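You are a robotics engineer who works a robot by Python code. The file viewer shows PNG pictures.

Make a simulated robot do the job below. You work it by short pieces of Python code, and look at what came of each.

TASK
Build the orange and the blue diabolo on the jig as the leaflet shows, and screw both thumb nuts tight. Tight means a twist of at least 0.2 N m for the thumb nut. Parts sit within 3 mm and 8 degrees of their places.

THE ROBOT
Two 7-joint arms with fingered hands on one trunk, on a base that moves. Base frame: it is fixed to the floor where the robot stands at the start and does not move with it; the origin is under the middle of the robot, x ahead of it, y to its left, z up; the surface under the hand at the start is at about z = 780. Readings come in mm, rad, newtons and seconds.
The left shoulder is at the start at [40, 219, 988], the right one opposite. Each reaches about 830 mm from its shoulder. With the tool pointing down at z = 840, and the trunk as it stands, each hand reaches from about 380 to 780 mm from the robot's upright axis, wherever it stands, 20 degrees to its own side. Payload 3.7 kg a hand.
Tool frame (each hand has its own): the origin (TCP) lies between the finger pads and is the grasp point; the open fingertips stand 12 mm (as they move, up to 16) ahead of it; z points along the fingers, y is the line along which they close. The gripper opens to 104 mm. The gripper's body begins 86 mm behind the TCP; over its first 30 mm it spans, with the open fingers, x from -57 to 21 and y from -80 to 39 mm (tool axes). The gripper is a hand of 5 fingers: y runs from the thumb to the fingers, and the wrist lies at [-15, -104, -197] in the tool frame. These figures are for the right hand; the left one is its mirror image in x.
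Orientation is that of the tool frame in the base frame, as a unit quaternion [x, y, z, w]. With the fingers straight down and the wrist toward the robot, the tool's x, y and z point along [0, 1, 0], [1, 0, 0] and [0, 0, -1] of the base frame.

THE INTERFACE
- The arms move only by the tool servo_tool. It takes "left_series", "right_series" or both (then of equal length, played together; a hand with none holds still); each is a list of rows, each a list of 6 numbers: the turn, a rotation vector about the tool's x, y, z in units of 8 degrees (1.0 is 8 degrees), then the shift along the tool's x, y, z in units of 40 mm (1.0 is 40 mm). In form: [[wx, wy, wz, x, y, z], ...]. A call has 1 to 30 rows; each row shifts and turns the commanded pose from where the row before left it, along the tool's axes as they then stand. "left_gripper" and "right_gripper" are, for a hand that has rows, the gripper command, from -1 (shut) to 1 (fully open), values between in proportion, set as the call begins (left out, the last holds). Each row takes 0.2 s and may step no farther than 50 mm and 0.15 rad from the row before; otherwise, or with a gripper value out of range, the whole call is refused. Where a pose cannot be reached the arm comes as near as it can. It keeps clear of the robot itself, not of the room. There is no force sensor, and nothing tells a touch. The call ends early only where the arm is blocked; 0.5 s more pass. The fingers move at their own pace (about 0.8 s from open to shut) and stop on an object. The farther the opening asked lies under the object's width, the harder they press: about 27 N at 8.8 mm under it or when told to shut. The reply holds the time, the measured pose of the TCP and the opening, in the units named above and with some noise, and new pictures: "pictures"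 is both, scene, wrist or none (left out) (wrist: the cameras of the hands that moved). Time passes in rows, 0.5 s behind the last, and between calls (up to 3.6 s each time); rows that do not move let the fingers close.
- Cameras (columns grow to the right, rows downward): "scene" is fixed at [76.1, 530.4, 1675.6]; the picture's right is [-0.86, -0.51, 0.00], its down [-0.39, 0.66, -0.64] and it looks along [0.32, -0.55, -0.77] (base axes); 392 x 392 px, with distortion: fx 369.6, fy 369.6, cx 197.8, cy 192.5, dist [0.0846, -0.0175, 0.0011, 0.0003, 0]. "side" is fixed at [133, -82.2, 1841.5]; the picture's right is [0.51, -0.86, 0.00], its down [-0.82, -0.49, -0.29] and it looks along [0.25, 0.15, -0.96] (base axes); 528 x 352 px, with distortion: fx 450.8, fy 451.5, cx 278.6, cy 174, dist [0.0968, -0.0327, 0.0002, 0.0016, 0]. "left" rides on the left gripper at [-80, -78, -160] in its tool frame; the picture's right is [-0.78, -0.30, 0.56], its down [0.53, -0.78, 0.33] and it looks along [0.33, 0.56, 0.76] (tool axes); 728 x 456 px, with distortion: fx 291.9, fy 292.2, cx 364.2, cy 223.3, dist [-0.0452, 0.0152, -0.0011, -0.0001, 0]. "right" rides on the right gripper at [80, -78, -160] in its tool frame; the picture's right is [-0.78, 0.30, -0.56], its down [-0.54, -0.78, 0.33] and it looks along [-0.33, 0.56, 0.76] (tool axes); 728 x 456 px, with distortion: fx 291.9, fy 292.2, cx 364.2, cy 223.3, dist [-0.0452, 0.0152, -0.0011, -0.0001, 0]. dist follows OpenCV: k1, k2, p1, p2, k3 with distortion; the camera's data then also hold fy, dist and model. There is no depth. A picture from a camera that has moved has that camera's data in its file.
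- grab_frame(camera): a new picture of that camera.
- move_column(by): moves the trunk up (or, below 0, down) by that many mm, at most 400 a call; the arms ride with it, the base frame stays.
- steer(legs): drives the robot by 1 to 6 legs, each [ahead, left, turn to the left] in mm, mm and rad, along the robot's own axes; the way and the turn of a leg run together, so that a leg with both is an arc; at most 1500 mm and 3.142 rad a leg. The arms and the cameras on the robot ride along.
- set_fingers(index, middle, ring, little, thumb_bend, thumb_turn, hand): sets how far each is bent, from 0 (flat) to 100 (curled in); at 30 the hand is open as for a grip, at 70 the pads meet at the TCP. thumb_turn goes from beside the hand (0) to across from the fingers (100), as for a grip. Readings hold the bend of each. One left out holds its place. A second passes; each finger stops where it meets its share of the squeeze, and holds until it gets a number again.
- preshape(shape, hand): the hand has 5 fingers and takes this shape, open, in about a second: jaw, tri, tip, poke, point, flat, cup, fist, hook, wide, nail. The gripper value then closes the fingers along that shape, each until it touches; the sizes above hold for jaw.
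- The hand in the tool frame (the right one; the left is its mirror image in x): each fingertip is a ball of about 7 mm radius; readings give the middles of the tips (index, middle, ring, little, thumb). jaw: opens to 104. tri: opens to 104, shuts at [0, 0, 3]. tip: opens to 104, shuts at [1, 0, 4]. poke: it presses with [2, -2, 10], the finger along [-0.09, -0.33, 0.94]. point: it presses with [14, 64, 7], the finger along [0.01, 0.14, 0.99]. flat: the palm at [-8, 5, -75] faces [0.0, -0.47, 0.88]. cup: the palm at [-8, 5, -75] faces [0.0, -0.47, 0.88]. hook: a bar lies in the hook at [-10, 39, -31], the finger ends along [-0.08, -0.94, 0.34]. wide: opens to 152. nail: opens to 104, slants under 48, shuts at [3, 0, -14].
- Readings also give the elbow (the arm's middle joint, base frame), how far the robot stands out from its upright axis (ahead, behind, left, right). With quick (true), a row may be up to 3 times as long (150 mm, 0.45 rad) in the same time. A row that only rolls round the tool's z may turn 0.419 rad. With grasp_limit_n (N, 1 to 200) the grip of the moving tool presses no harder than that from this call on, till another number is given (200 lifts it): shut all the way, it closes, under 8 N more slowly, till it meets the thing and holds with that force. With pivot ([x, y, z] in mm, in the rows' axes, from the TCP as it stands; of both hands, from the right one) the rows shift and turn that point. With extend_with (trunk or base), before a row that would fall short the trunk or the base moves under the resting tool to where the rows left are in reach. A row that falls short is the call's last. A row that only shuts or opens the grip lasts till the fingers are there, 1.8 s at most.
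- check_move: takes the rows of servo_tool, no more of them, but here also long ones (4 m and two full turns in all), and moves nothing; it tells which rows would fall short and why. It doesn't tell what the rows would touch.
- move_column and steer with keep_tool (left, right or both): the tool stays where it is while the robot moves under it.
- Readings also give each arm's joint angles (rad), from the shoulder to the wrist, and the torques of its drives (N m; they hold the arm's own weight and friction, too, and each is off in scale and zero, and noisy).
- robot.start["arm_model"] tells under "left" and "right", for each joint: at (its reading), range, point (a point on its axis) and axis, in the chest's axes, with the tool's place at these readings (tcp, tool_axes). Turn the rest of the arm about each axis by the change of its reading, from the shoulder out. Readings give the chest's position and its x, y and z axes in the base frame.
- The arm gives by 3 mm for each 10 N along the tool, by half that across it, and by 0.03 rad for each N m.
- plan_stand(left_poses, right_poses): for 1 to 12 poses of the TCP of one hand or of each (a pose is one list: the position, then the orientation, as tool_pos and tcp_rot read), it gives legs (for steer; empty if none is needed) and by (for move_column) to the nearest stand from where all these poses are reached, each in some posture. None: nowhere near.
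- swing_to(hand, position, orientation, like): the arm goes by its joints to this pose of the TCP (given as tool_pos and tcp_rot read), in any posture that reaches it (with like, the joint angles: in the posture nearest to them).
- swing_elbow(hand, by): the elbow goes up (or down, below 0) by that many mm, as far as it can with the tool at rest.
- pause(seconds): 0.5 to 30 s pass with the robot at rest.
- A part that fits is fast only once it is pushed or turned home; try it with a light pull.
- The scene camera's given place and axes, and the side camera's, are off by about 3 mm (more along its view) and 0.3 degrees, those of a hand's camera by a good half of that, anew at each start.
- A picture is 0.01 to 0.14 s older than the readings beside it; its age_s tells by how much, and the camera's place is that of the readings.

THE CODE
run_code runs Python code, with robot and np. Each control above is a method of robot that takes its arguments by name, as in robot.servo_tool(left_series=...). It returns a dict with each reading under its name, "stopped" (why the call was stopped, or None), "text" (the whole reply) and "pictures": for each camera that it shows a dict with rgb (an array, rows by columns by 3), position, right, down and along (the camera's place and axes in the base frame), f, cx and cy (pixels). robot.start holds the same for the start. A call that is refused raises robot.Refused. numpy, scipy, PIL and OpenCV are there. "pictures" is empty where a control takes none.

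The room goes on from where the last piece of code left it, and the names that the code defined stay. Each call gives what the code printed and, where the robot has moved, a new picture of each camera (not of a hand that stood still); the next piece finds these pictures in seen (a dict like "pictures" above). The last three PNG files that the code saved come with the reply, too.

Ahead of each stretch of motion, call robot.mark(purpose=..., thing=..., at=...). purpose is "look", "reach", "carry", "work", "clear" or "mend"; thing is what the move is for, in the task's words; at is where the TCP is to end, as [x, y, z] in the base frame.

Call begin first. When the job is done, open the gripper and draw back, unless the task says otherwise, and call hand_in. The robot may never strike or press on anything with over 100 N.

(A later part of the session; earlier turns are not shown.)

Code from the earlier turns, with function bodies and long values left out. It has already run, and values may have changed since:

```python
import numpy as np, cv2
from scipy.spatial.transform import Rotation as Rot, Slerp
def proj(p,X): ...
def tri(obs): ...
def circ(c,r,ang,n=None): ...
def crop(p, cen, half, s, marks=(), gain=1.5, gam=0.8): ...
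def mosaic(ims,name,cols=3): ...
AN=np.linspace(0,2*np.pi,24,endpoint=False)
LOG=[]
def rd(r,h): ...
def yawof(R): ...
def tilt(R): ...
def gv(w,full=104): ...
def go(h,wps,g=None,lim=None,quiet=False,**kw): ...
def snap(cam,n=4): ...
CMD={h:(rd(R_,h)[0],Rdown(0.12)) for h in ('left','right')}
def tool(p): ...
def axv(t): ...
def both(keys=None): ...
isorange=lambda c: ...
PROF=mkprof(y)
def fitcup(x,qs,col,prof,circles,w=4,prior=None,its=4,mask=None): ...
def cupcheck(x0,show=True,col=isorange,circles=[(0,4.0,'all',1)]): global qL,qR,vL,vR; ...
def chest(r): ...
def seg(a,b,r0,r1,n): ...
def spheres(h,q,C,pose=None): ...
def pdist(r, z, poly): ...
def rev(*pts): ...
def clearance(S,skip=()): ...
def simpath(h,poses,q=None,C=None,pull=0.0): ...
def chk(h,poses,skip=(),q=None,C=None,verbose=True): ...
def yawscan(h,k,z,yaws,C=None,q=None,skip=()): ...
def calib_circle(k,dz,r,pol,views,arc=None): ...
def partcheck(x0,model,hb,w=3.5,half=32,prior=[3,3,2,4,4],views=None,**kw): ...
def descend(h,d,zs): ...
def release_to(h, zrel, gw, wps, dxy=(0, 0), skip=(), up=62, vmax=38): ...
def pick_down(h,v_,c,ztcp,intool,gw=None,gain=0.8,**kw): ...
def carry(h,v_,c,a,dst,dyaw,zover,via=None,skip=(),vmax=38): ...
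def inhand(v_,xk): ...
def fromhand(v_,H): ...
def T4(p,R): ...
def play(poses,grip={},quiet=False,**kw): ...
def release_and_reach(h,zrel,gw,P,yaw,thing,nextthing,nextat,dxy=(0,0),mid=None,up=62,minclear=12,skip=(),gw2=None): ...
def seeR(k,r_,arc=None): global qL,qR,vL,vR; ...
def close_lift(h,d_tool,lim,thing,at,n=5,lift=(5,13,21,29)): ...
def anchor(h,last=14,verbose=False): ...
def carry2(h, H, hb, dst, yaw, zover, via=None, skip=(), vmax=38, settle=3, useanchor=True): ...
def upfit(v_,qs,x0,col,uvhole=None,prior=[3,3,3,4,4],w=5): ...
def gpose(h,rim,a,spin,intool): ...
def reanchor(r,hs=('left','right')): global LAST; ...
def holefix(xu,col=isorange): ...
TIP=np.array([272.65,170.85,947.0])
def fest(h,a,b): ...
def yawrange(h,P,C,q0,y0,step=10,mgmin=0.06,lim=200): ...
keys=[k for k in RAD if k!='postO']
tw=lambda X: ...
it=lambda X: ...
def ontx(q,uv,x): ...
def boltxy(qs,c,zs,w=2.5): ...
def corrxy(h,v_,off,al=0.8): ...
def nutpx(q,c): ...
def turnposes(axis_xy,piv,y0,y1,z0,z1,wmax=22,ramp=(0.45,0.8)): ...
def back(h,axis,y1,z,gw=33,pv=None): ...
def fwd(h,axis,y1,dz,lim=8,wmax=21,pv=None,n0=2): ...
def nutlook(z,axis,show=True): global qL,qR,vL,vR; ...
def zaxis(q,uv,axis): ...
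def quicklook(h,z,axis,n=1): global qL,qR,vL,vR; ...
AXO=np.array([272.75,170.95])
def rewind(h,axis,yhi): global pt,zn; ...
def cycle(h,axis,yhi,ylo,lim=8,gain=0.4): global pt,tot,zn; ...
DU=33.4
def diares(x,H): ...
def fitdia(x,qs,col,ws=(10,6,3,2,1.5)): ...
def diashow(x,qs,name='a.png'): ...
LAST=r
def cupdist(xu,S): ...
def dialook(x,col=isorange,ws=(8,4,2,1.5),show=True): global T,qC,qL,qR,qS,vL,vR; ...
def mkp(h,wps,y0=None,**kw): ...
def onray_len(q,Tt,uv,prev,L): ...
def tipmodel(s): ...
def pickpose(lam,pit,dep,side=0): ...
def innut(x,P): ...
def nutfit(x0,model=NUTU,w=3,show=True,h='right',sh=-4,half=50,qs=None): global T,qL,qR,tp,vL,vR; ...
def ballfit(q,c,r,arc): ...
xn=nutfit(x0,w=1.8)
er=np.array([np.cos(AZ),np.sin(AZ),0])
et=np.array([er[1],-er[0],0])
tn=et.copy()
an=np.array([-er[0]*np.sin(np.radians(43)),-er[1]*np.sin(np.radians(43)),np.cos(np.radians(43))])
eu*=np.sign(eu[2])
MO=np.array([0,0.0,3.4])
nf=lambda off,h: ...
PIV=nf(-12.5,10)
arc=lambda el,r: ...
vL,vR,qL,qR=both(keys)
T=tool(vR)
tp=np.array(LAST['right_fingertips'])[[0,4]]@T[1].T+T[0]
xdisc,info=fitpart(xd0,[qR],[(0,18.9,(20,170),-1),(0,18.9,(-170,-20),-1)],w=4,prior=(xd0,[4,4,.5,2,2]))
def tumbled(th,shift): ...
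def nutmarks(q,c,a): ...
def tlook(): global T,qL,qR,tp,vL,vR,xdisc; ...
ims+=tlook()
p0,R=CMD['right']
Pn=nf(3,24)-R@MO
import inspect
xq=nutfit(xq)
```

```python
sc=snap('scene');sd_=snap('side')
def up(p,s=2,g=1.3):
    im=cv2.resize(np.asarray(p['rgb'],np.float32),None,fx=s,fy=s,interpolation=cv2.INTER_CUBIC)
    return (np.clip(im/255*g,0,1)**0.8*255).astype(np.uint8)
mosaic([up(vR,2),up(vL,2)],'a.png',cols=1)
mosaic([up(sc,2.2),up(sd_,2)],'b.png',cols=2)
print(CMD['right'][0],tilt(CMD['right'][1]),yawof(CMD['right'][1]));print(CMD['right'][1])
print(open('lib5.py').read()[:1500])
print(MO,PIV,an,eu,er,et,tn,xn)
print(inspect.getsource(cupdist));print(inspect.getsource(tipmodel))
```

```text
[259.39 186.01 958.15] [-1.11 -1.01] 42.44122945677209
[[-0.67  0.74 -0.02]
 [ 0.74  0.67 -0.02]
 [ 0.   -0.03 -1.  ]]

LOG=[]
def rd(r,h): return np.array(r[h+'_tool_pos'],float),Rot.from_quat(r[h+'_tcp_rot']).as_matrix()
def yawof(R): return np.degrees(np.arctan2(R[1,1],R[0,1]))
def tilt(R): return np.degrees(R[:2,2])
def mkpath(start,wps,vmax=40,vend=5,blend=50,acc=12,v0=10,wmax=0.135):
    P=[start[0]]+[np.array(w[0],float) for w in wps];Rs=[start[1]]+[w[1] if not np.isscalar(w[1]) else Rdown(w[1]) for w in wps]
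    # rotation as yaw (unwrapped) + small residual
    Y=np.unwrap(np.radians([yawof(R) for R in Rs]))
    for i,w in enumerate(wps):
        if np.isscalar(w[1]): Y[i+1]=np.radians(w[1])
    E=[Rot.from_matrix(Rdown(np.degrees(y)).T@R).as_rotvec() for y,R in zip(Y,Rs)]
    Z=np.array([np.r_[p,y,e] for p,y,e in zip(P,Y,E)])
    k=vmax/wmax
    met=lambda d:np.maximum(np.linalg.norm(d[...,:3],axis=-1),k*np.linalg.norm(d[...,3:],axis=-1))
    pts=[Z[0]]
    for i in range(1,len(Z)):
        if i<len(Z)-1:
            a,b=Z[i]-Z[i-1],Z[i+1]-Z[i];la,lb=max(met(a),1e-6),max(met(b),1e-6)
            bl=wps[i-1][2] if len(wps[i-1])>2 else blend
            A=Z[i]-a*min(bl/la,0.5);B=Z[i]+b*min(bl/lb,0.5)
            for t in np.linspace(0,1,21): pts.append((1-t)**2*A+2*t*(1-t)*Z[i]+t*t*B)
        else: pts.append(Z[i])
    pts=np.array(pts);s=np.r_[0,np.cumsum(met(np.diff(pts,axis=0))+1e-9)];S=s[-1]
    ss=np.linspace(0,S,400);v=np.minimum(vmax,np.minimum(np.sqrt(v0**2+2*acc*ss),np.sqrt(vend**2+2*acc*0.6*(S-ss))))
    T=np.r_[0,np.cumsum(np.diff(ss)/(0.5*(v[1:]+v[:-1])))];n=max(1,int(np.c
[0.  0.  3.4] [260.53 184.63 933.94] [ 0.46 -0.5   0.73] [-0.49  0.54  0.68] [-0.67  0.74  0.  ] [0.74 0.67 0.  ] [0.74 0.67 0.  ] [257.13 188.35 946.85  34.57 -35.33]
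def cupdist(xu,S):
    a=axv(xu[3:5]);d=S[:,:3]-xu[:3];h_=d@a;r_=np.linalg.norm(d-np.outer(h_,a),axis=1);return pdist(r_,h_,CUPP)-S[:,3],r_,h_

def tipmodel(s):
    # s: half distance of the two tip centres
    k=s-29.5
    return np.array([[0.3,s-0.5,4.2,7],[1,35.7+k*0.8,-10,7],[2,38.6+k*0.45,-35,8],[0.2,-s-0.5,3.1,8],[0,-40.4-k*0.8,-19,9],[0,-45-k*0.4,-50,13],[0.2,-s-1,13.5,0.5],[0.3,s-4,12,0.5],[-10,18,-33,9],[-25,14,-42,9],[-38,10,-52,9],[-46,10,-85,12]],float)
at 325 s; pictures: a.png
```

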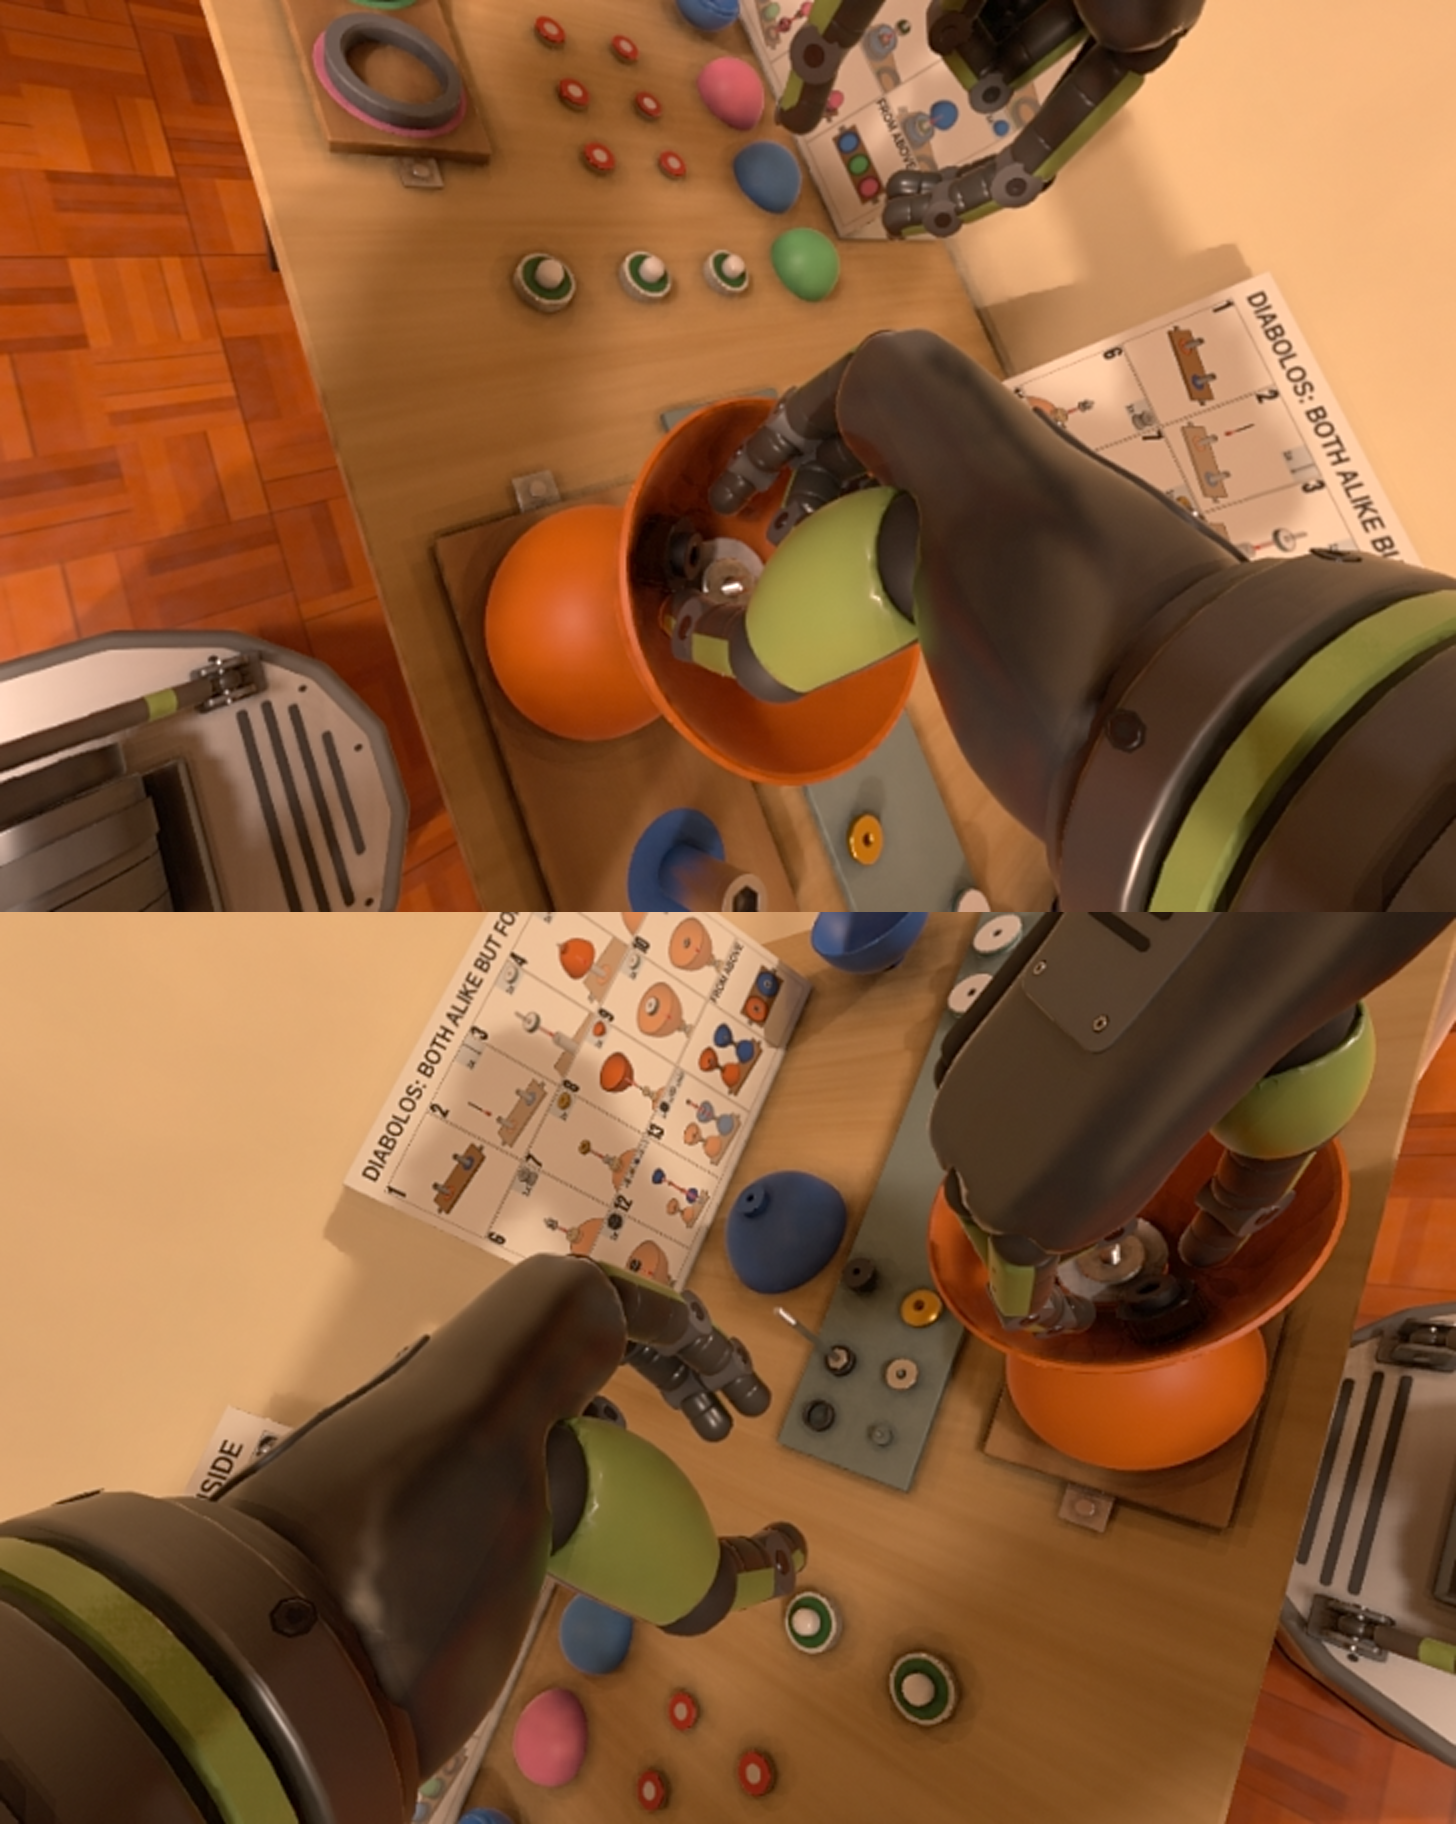

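```python
xD=dialook(np.r_[272.5,170.9,879.2,0,0],ws=(4,2,1.5))
xu=np.r_[xD[:3]+DU*axv(xD[3:5]),xD[3:5]];print(xu,DU)
xn=xq.copy();an=axv(xn[3:5]);d=xn[:3]-xu[:3];d[2]=0;er=d/np.linalg.norm(d);tn=np.cross(er,[0,0,1.]);tn-=an*(tn@an);tn/=np.linalg.norm(tn);eu=np.cross(an,tn)
print(an,er,tn,eu)
# face rim vs wall
F=circ(xn[:3]-16*an,12.5,AN[::3],an);print('face rim dist',cupdist(xu,np.c_[F,0*F[:,0]])[0].round(1),cupdist(xu,np.c_[F,0*F[:,0]])[1].round(1))
def tm(s):
    M=tipmodel(s);out=[M[[6,7]],M[8:]]
    for a,b in((0,1),(1,2),(3,4),(4,5)): out.append(M[a]+(M[b]-M[a])*np.linspace(0,1,5)[:,None])
    out.append([[-9.1,-3.9,-47.3,7],[-23.9,-7.5,-55,7],[-35.4,-8.1,-62.5,7]])
    return np.concatenate(out)
def boltd(S):
    z=np.clip(S[:,2],930,947);return np.sqrt(((S[:,:2]-TIP[:2])**2).sum(1)+(S[:,2]-z)**2)-3-S[:,3]
for lam in(-10,0,10,20,30,40):
  for pit in (-6,0,6):
    o=[]
    for s in(19.5,22):
        M=tm(s)
        for dep in np.arange(6,22,.25):
            p,R=pickpose(lam,pit,dep);S=M.copy();S[:,:3]=M[:,:3]@R.T+p
            dd=cupdist(xu,S)[0]
            if dd.min()>0: break
        o.append((dep,int(dd.argmin()),round(boltd(S).min(),1),round(dd[2:6].min(),1)))
    print(lam,pit,o,R[:,2].round(2))
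```

```text
tcp [ 339.93  298.4  1015.52] dia [272.29 171.44 879.03   0.33  -0.18] e 0.28 tilt 0.4 dir -28 head top [272.15 171.51 855.03]
[272.48 171.34 912.43   0.33  -0.18] 33.4
[ 0.52 -0.5   0.69] [-0.73  0.69  0.  ] [0.69 0.72 0.  ] [-0.5   0.48  0.72]
face rim dist [-0.2  0.6  1.1  1.3  0.9  0.1 -0.4 -0.6] [31.7 38.6 42.9 43.9 41.6 36.1 29.1 26.7]
-10 -6 [(np.float64(16.5), 23, np.float64(19.0), np.float64(25.9)), (np.float64(17.75), 22, np.float64(19.9), np.float64(26.9))] [ 0.2  -0.04 -0.98]
-10 0 [(np.float64(11.0), 22, np.float64(22.4), np.float64(19.0)), (np.float64(13.0), 22, np.float64(22.8), np.float64(20.5))] [ 0.13 -0.12 -0.98]
-10 6 [(np.float64(13.0), 15, np.float64(21.5), np.float64(17.7)), (np.float64(14.5), 14, np.float64(22.3), np.float64(18.7))] [ 0.05 -0.19 -0.98]
0 -6 [(np.float64(12.5), 23, np.float64(21.4), np.float64(27.5)), (np.float64(14.0), 23, np.float64(22.1), np.float64(28.5))] [ 0.07  0.08 -0.99]
0 0 [(np.float64(10.25), 0, np.float64(22.8), np.float64(22.9)), (np.float64(11.5), 0, np.float64(23.5), np.float64(23.7))] [ 0.  0. -1.]
0 6 [(np.float64(11.5), 6, np.float64(22.0), np.float64(20.3)), (np.float64(13.0), 6, np.float64(22.7), np.float64(21.2))] [-0.07 -0.08 -0.99]
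10 -6 [(np.float64(12.75), 0, np.float64(21.5), np.float64(31.2)), (np.float64(14.0), 0, np.float64(22.3), np.float64(31.8))] [-0.05  0.19 -0.98]
10 0 [(np.float64(11.25), 0, np.float64(22.1), np.float64(26.5)), (np.float64(12.25), 0, np.float64(23.0), np.float64(27.0))] [-0.13  0.12 -0.98]
10 6 [(np.float64(12.0), 6, np.float64(21.3), np.float64(23.0)), (np.float64(13.25), 6, np.float64(22.2), np.float64(23.6))] [-0.2   0.04 -0.98]
20 -6 [(np.float64(13.5), 0, np.float64(21.2), np.float64(21.0)), (np.float64(14.5), 0, np.float64(22.3), np.float64(20.7))] [-0.17  0.31 -0.93]
20 0 [(np.float64(11.75), 0, np.float64(21.7), np.float64(20.1)), (np.float64(13.0), 0, np.float64(22.5), np.float64(19.7))] [-0.25  0.24 -0.94]
20 6 [(np.float64(12.0), 6, np.float64(21.0), np.float64(17.6)), (np.float64(13.5), 6, np.float64(21.7), np.float64(17.1))] [-0.32  0.16 -0.93]
30 -6 [(np.float64(13.75), 0, np.float64(20.2), np.float64(12.0)), (np.float64(15.0), 0, np.float64(21.0), np.float64(11.3))] [-0.29  0.42 -0.86]
30 0 [(np.float64(12.25), 0, np.float64(20.0), np.float64(11.7)), (np.float64(13.25), 0, np.float64(20.6), np.float64(11.2))] [-0.36  0.34 -0.87]
30 6 [(np.float64(12.25), 6, np.float64(20.2), np.float64(10.0)), (np.float64(13.75), 6, np.float64(21.2), np.float64(9.3))] [-0.43  0.27 -0.86]
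40 -6 [(np.float64(14.0), 0, np.float64(16.6), np.float64(2.7)), (np.float64(15.25), 0, np.float64(17.5), np.float64(3.9))] [-0.39  0.52 -0.76]
40 0 [(np.float64(12.25), 0, np.float64(16.5), np.float64(0.8)), (np.float64(13.5), 0, np.float64(17.3), np.float64(2.0))] [-0.47  0.44 -0.77]
40 6 [(np.float64(12.25), 6, np.float64(17.9), np.float64(0.4)), (np.float64(13.75), 6, np.float64(18.7), np.float64(1.9))] [-0.54  0.36 -0.76]
at 325 s; pictures: a.png
```

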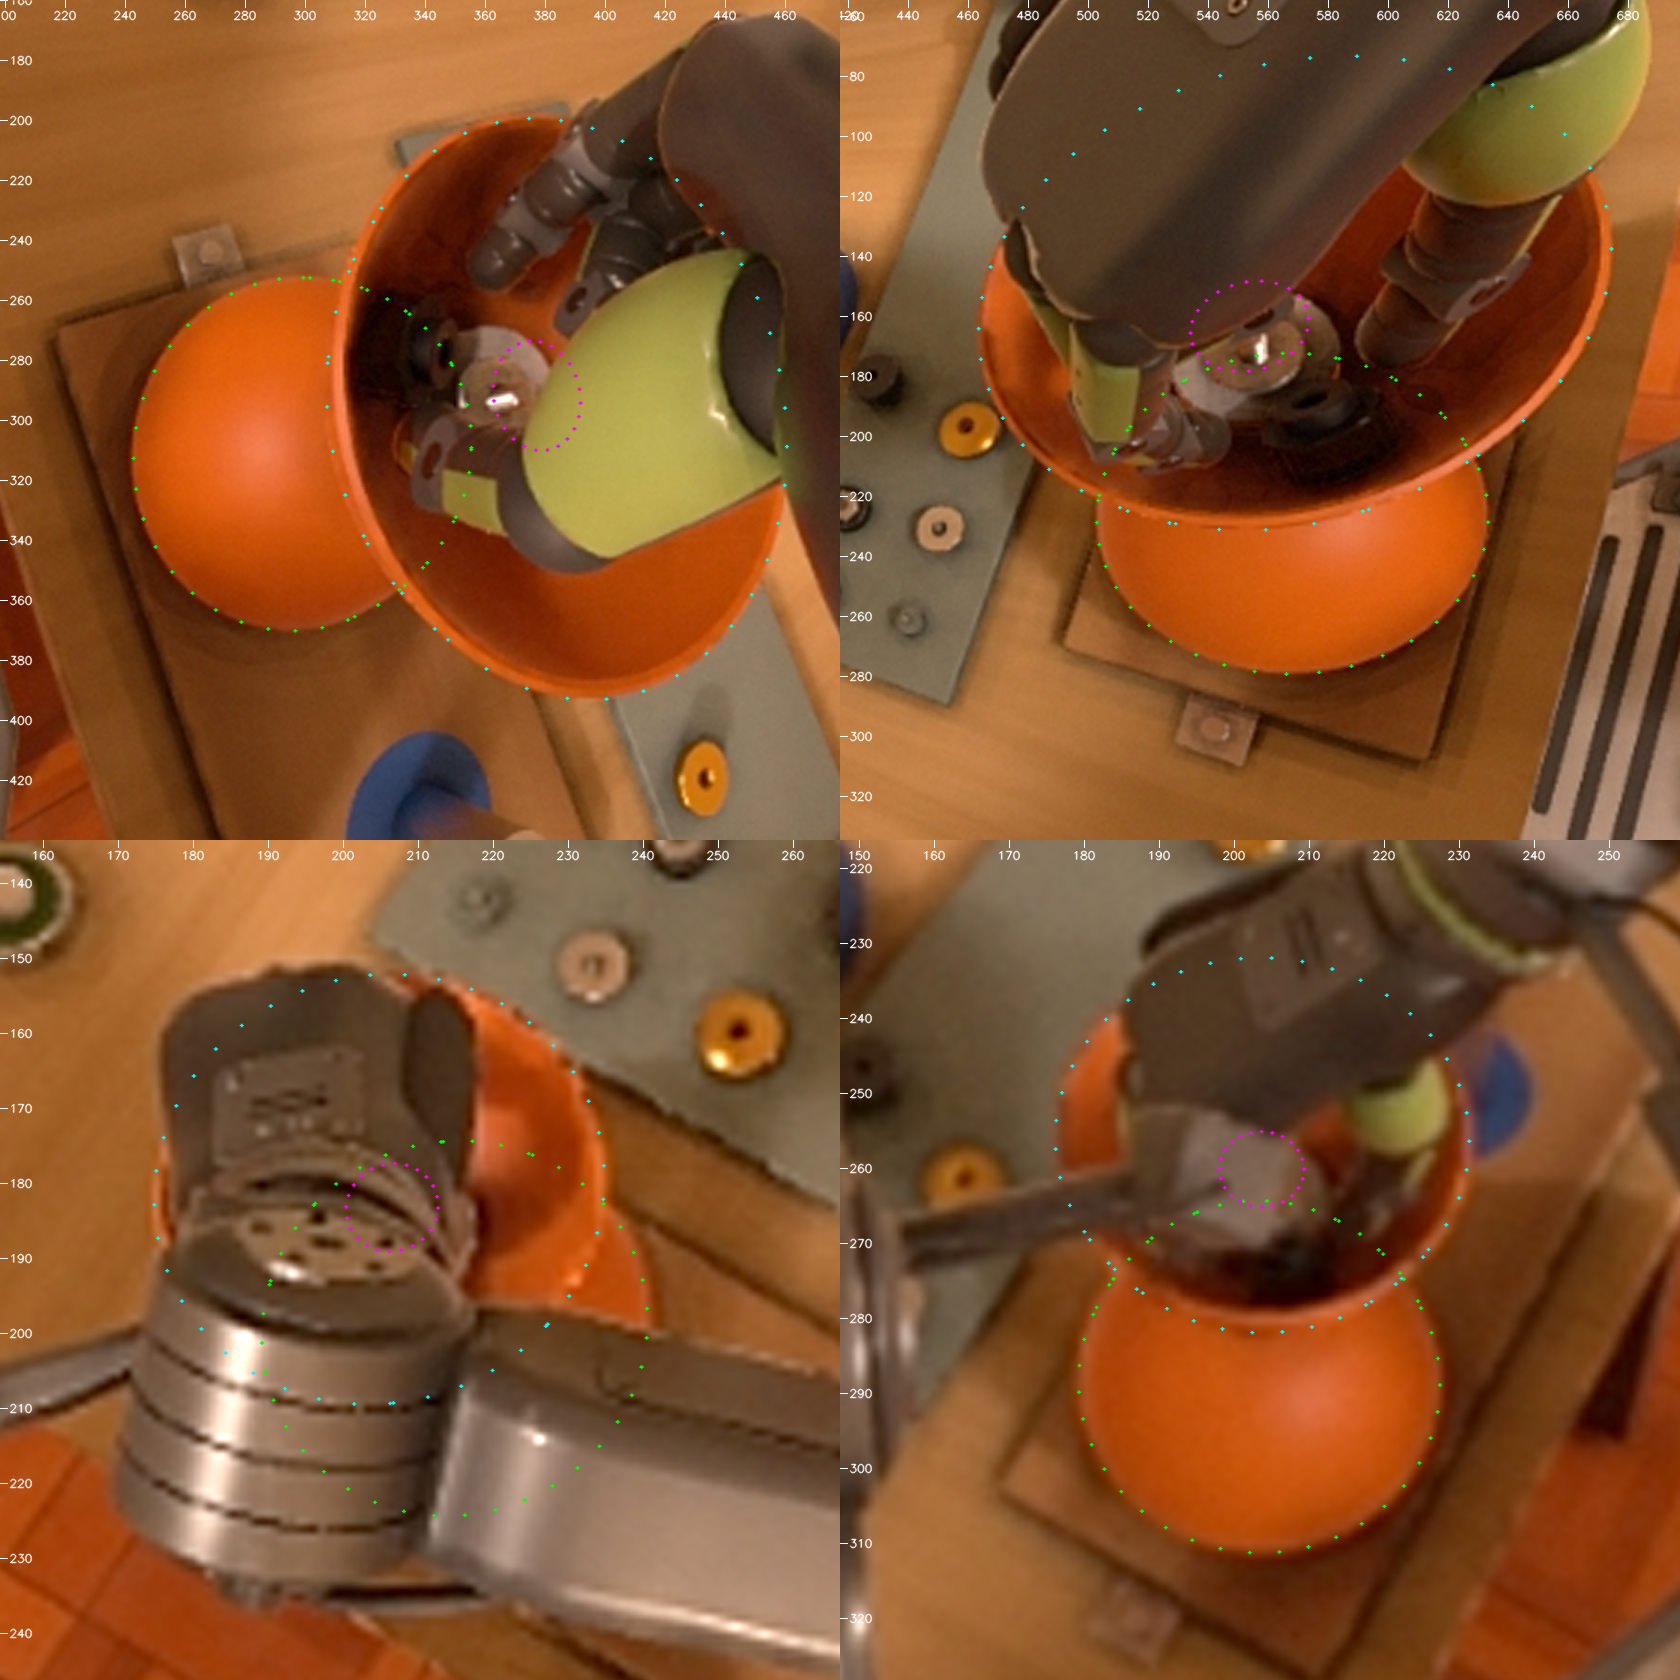

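```python
xq=nutfit(xq,show=False);xn=xq.copy()
p,R=pickpose(0,0,12.3);print(p,yawof(R),'now',T[0],yawof(T[1]),tilt(T[1]),'read',rd(LAST,'right')[0])
dR=R@T[1].T;pc=CMD['right'][0]+(p-T[0]);Rc=Rot.from_rotvec(0.7*Rot.from_matrix(dR).as_rotvec()).as_matrix()@CMD['right'][1]
print(pc,yawof(Rc),tilt(Rc))
robot.mark(purpose='mend',thing='thumb nut',at=[float(a) for a in p])
go('right',[(pc,Rc)],vmax=4,v0=3,vend=2)
xq=nutfit(xq)
```

```text
[259.41 187.94 956.58] [255.6  187.55 948.66  35.25 -34.53] [(0, 0, 3.35, 21, -0.65, 0.65), (0, 0, 7.95, 24, 0.27, 0.64), (0, -5.8, 12.5, 15, -0.07, 0.75), (0, -16, 12.4, 9, -0.41, 0.41), (1, 0, 3.35, 22, -0.0, 0.09), (1, 0, 7.95, 26, -0.39, 0.43), (1, -5.8, 12.5, 10, 0.36, 0.36), (1, -16, 12.4, 6, 0.74, 0.95)] 
tips in nut [[ 24.4   -0.3   20.93]
 [-20.08   3.2   21.07]]
[254.54 189.95 949.74] 46.37306346702453 now [259.41 187.94 956.58] 42.41127594985133 [-1.08 -1.05] read [258.9 185.8 954.9]
[254.53 188.02 951.31] 45.21470240668209 [-0.34 -0.28]
right pos [254.  188.7 949.4] yaw 45.1 tilt [-0.36  0.03] err [-0.53  0.68 -1.91] w 31.6 q [ 1.89  0.11 -1.29  1.97 -1.73  1.45 -2.01]
   tips [[0.2, 21.6, 3.9], [-9.1, -3.9, -47.3], [-23.9, -7.5, -55.0], [-35.4, -8.1, -62.5], [-0.3, -23.0, 2.8]] bend [58.0, 93.0, 95.0, 96.0, 58.0, 100.0]
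[255.12 189.14 950.99] [255.21 187.02 948.04  32.56 -30.48] [(0, 0, 3.35, 23, -0.34, 0.34), (0, 0, 7.95, 28, 0.09, 0.22), (0, -5.8, 12.5, 5, 0.62, 0.62), (0, -16, 12.4, 5, -0.68, 0.94), (1, 0, 3.35, 23, -0.17, 0.44), (1, 0, 7.95, 28, -0.15, 0.23), (1, -5.8, 12.5, 6, 0.38, 0.38), (1, -16, 12.4, 6, 0.01, 0.75)] 
tips in nut [[ 23.08   0.24  14.62]
 [-21.52   1.5   14.82]]
at 326 s; pictures: scene, right, side, a.png
```

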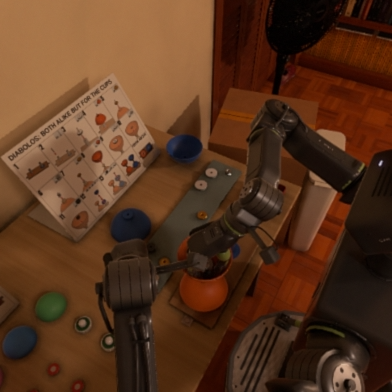

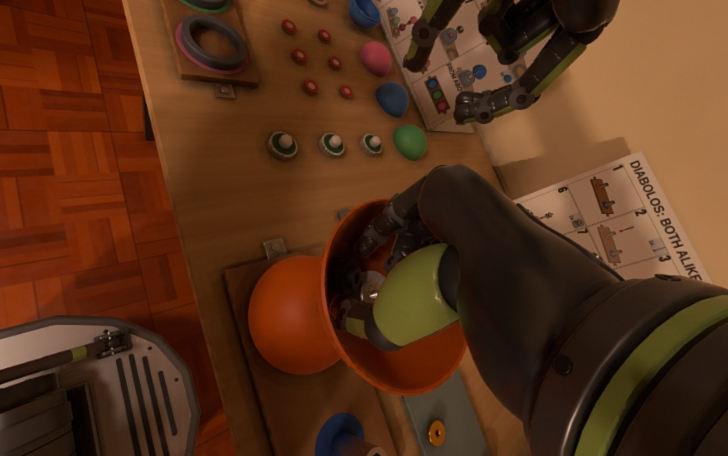

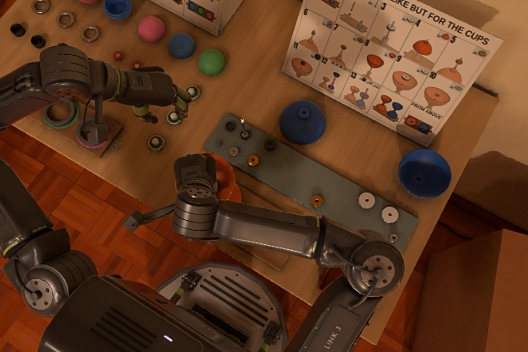

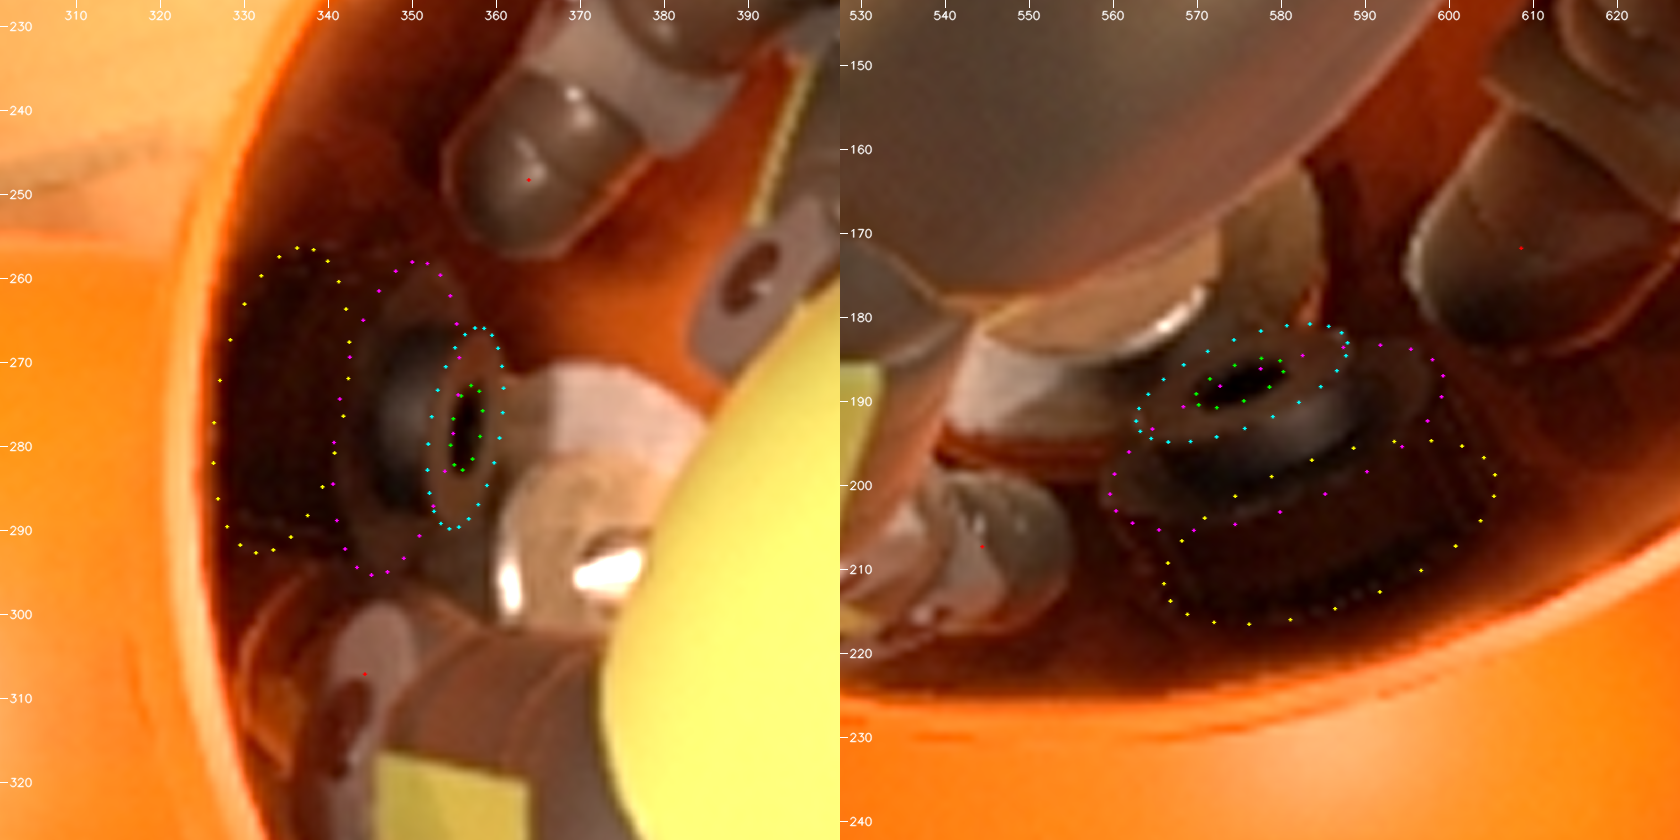

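```python
refL=vL
dv=-3.2*an-0.6*tn-0.5*eu
go('right',[(CMD['right'][0]+dv,CMD['right'][1])],vmax=2,v0=2,vend=1.5)
xq=nutfit(xq)
xD=dialook(xD,ws=(3,2,1.5),show=False)
```

```text
right pos [250.6 189.8 945.7] yaw 45.1 tilt [-0.41 -0.08] err [-2.1   0.86 -3.03] w 31.6 q [ 1.89  0.11 -1.29  1.98 -1.74  1.45 -2.  ]
   tips [[0.2, 21.6, 3.9], [-9.1, -3.9, -47.3], [-23.9, -7.5, -55.0], [-35.4, -8.1, -62.5], [-0.3, -23.0, 2.8]] bend [58.0, 93.0, 95.0, 96.0, 58.0, 100.0]
[252.13 189.91 947.29] [257.24 185.83 945.51  40.21 -35.42] [(0, 0, 3.35, 11, -0.07, 0.26), (0, 0, 7.95, 20, 0.68, 0.75), (0, -5.8, 12.5, 15, 0.19, 0.53), (0, -16, 12.4, 3, -0.11, 0.28), (1, 0, 3.35, 9, -0.58, 0.58), (1, 0, 7.95, 20, 0.05, 0.39), (1, -5.8, 12.5, 9, -0.57, 0.95), (1, -16, 12.4, 5, 0.08, 0.1)] 
tips in nut [[ 21.28   2.55  10.81]
 [-23.3    3.85   9.38]]
tcp [ 339.84  298.43 1015.67] dia [270.65 171.53 878.23  -2.57   1.28] e 0.16 tilt 2.9 dir 154 head top [271.73 170.99 854.26]
at 327 s; pictures: scene, right, side, a.png
```

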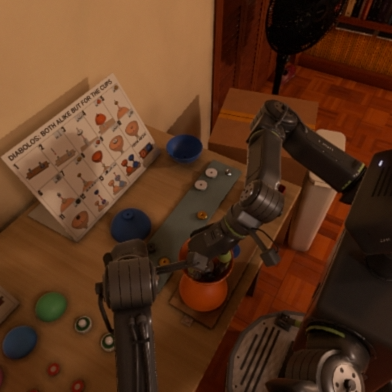

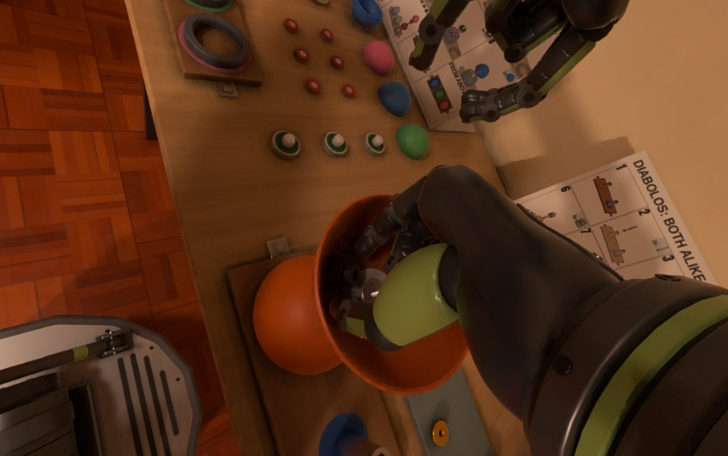

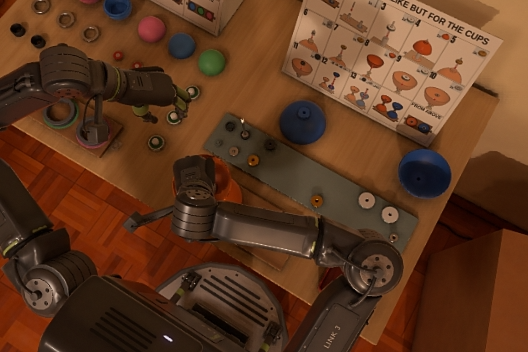

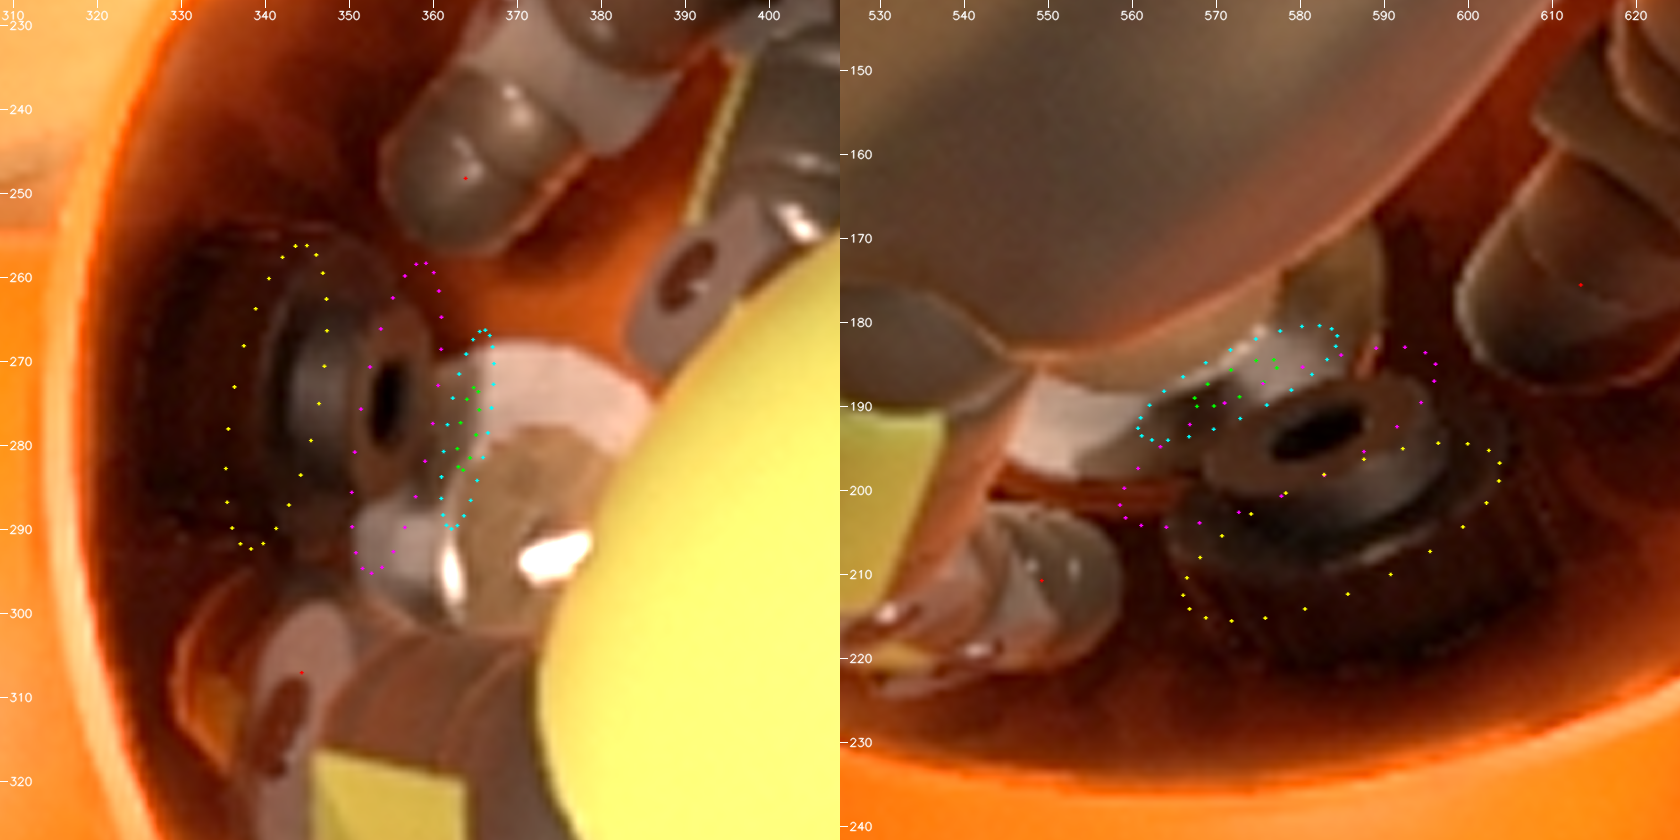

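```python
X,e=tri([(qR,np.array([354.4,274.8])),(qL,np.array([582,192.6]))]);print(X,e)
xq=nutfit(np.r_[X,31,-31],w=2)
xu=np.r_[xD[:3]+DU*axv(xD[3:5]),xD[3:5]]
M=tipmodel(22.3);S=M.copy();S[:,:3]=M[:,:3]@T[1].T+T[0];print(cupdist(xu,S)[0].round(1))
```

```text
[250.25 189.77 946.55] [0.43 0.22 0.18 0.47]
[252.13 189.91 947.29] [250.53 189.7  945.89  28.21 -30.42] [(0, 0, 3.35, 23, -0.13, 0.25), (0, 0, 7.95, 28, 0.08, 0.29), (0, -5.8, 12.5, 9, 0.11, 0.31), (0, -16, 12.4, 9, 0.34, 0.34), (1, 0, 3.35, 22, -0.11, 0.29), (1, 0, 7.95, 33, -0.26, 0.32), (1, -5.8, 12.5, 16, 0.15, 0.2), (1, -16, 12.4, 9, 0.43, 0.77)] 
tips in nut [[ 22.76  -2.61  13.74]
 [-21.76  -1.44  16.46]]
[ 1.9  5.   8.1  2.9  6.4 15.4  2.2  4.  26.  34.3 34.2 51.1]
at 327 s; pictures: a.png
```

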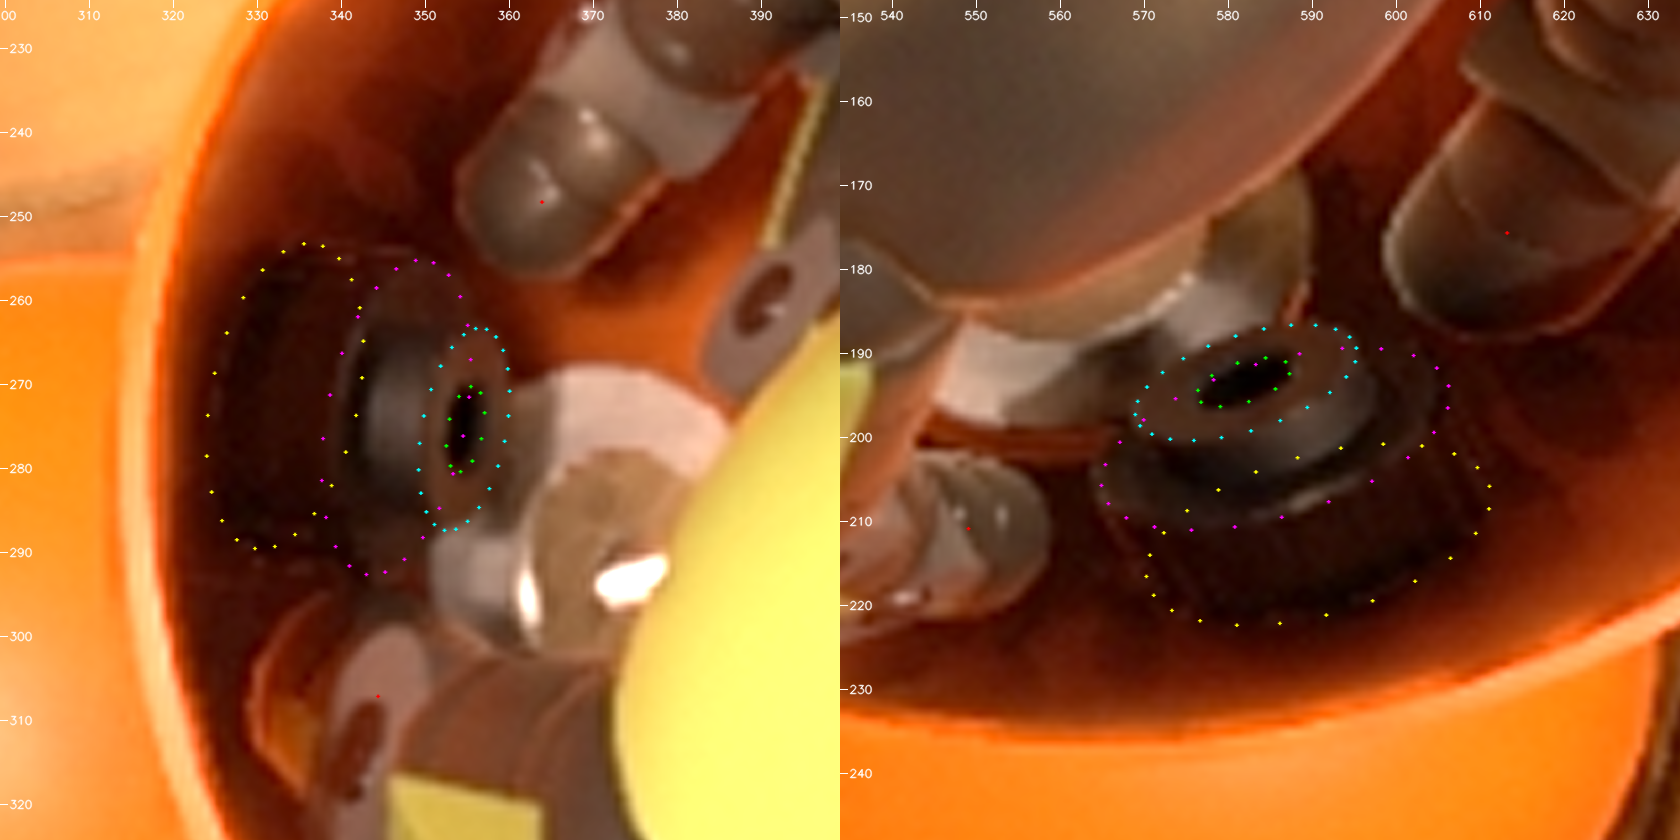

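```python
for i,r in enumerate(LOG):
    if r['time_s']>255:
        p,R=rd(r,'right');print(i,r['time_s'],p.round(1),'yaw %.0f'%yawof(R),R[:,2].round(2),'w',r['right_width'],np.array(r['right_fingertips'])[[0,4]].tolist(),np.array(r['right_bend'])[[0,4,5]])
print()
for i,r in enumerate(LOG):
    for h in('right','left'):
        p,R=rd(r,h)
        if p[2]<812: print(i,r['time_s'],h,p.round(1),'w',r[h+'_width'],np.array(r[h+'_fingertips'])[[0,4]].tolist())
```

```text
112 255.3 [353.4  20.1 971.1] yaw 48 [-0. -0. -1.] w 42.6 [[0.4, 29.1, 4.4], [0.1, -30.0, 3.5]] [ 53.  52. 100.]
113 258.3 [353.   19.7 970.8] yaw 48 [-0. -0. -1.] w 42.6 [[0.4, 29.1, 4.4], [0.1, -30.0, 3.5]] [ 53.  52. 100.]
114 261.2 [353.3  20.1 970.9] yaw 48 [-0. -0. -1.] w 42.6 [[0.4, 29.1, 4.4], [0.1, -30.0, 3.5]] [ 53.  52. 100.]
115 264.3 [353.1  19.9 971. ] yaw 48 [-0. -0. -1.] w 42.6 [[0.4, 29.1, 4.4], [0.1, -30.0, 3.5]] [ 53.  52. 100.]
116 267.6 [353.2  20.2 970.9] yaw 48 [-0. -0. -1.] w 42.6 [[0.4, 29.1, 4.4], [0.1, -30.0, 3.5]] [ 53.  52. 100.]
117 270.6 [353.3  19.9 971.3] yaw 48 [-0. -0. -1.] w 42.6 [[0.4, 29.1, 4.4], [0.1, -30.0, 3.5]] [ 53.  52. 100.]
118 273.6 [353.3  20.1 971. ] yaw 48 [-0. -0. -1.] w 42.6 [[0.4, 29.1, 4.4], [0.1, -30.0, 3.5]] [ 53.  52. 100.]
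119 276.7 [352.6  20.7 969.8] yaw 48 [-0. -0. -1.] w 42.3 [[0.4, 29.1, 4.4], [0.1, -30.0, 3.5]] [ 53.  52. 100.]
120 303.4 [352.7  21.  970. ] yaw 48 [-0. -0. -1.] w 42.4 [[0.4, 29.1, 4.4], [0.1, -30.0, 3.5]] [ 53.  52. 100.]
121 306.8 [353.1  21.5 971.3] yaw 48 [-0. -0. -1.] w 42.3 [[0.4, 29.1, 4.4], [0.1, -30.0, 3.5]] [ 53.  52. 100.]
122 308.3 [353.   21.5 971.3] yaw 48 [-0. -0. -1.] w 42.5 [[0.4, 29.1, 4.4], [0.1, -30.0, 3.5]] [ 53.  52. 100.]
123 310.0 [353.1  22.  971.4] yaw 48 [-0. -0. -1.] w 42.5 [[0.4, 29.1, 4.4], [0.1, -30.0, 3.5]] [ 53.  52. 100.]
124 314.1 [354.   21.7 970.7] yaw 48 [-0. -0. -1.] w 42.5 [[0.4, 29.1, 4.4], [0.1, -30.0, 3.5]] [ 53.  52. 100.]
125 317.2 [253.7 190.4 961.4] yaw 40 [-0.01 -0.01 -1.  ] w 28.3 [[0.0, 21.6, 4.3], [-0.1, -24.3, 3.0]] [ 58.  59. 100.]
126 318.4 [256.7 189.1 949.2] yaw 40 [-0.01 -0.01 -1.  ] w 28.3 [[0.0, 21.6, 4.3], [-0.1, -24.3, 3.0]] [ 58.  59. 100.]
127 319.5 [256.2 186.9 952.2] yaw 40 [-0.01 -0.01 -1.  ] w 22.0 [[1.4, 15.0, 3.1], [1.3, -13.7, 2.3]] [ 65.  63. 100.]
128 320.1 [256.2 187.  952.1] yaw 40 [-0.01 -0.01 -1.  ] w 21.5 [[1.4, 15.0, 3.1], [1.3, -13.7, 2.3]] [ 65.  63. 100.]
129 321.4 [260.1 182.8 966.8] yaw 40 [-0.01 -0.01 -1.  ] w 6.2 [[0.6, 10.2, 3.8], [-0.6, -9.5, 3.0]] [ 67.  68. 100.]
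130 323.5 [250.7 194.6 961.2] yaw 42 [-0.02 -0.01 -1.  ] w 0.0 [[2.4, 3.7, 4.2], [0.6, -4.2, 2.7]] [ 70.  70. 100.]
131 324.4 [251.6 192.7 964.1] yaw 42 [-0.02 -0.02 -1.  ] w 0.0 [[2.4, 3.7, 4.2], [-0.4, -3.8, 2.8]] [ 70.  70. 100.]
132 325.5 [258.9 185.8 954.9] yaw 42 [-0.02 -0.02 -1.  ] w 31.5 [[0.2, 21.6, 3.9], [-0.3, -23.0, 2.8]] [ 58.  58. 100.]
133 326.4 [254.  188.7 949.4] yaw 45 [-0.01  0.   -1.  ] w 31.6 [[0.2, 21.6, 3.9], [-0.3, -23.0, 2.8]] [ 58.  58. 100.]
134 327.1 [250.6 189.8 945.7] yaw 45 [-0.01 -0.   -1.  ] w 31.6 [[0.2, 21.6, 3.9], [-0.3, -23.0, 2.8]] [ 58.  58. 100.]

7 17.7 right [446.6  14.9 784.5] w 49.8 [[1.6, 32.5, -11.8], [-0.2, -32.4, -13.4]]
8 18.3 right [447.2  13.7 785.9] w 49.8 [[1.6, 32.5, -11.8], [0.3, -33.0, -12.1]]
9 19.8 right [447.2  13.6 785.4] w 32.2 [[2.0, 23.1, -14.6], [1.3, -25.6, -15.3]]
29 57.9 right [389.3  97.4 809.6] w 41.1 [[2.4, 27.9, -13.7], [1.9, -27.7, -15.0]]
30 59.0 right [390.8  99.7 780.8] w 41.1 [[2.2, 28.0, -14.1], [1.9, -27.7, -15.0]]
31 60.6 right [390.   99.4 779.9] w 23.2 [[3.8, 18.8, -13.5], [2.8, -19.6, -14.7]]
32 61.8 right [389.2  97.1 807.1] w 22.2 [[3.8, 18.8, -13.5], [2.8, -19.6, -14.7]]
37 73.0 right [ 411.5 -141.2  785. ] w 28.2 [[3.4, 18.6, -15.1], [2.1, -21.0, -16.4]]
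38 75.3 right [ 410.  -140.8  785.3] w 13.7 [[3.6, 13.3, -15.0], [3.8, -15.0, -15.9]]
39 77.3 right [ 410.3 -143.   810.1] w 13.8 [[3.2, 13.0, -14.8], [3.8, -15.0, -15.9]]
45 90.5 right [393.6  41.1 781.3] w 36.6 [[1.7, 25.9, -14.4], [0.4, -26.3, -15.0]]
46 92.4 right [393.3  41.4 782.3] w 21.5 [[3.0, 17.4, -12.7], [2.0, -20.7, -14.6]]
47 93.6 right [393.5  40.3 810.9] w 21.2 [[3.0, 17.4, -12.7], [2.0, -20.7, -14.6]]
69 159.9 right [454.7 -73.4 798.6] w 48.8 [[-0.5, 28.5, 3.7], [0.8, -36.0, 2.7]]
70 161.1 right [456.2 -72.9 797.9] w 39.8 [[0.9, 25.1, 3.6], [1.3, -25.4, 1.3]]
78 176.4 left [400.3 247.8 800.8] w 33.8 [[0.5, 23.4, 3.9], [-0.2, -24.3, 3.1]]
79 178.5 left [398.2 247.2 801.8] w 17.1 [[-0.5, 14.6, 3.8], [0.1, -17.9, 2.9]]
82 182.5 left [419.3 259.4 784.5] w 37.1 [[-2.8, 22.9, -14.2], [-1.0, -28.7, -13.5]]
83 183.4 left [420.6 257.1 786.3] w 31.4 [[-2.8, 22.9, -14.2], [-2.1, -22.9, -15.5]]
84 184.2 left [418.2 258.7 782.6] w 31.3 [[-2.8, 22.9, -14.2], [-2.1, -22.9, -15.5]]
85 186.8 left [418.3 258.5 782.9] w 14.4 [[-3.4, 15.1, -13.6], [-2.7, -16.9, -13.5]]
86 187.7 left [419.1 258.7 799.8] w 14.3 [[-2.9, 14.1, -13.3], [-2.7, -16.9, -13.5]]
93 202.5 left [456.   84.2 801.4] w 34.7 [[-7.9, 23.7, 3.6], [0.2, -22.6, 3.0]]
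94 204.0 left [455.9  84.2 801.5] w 19.6 [[-8.6, 16.5, 4.1], [-0.5, -16.4, 2.3]]
at 327 s; pictures: none, as the robot has not moved
```

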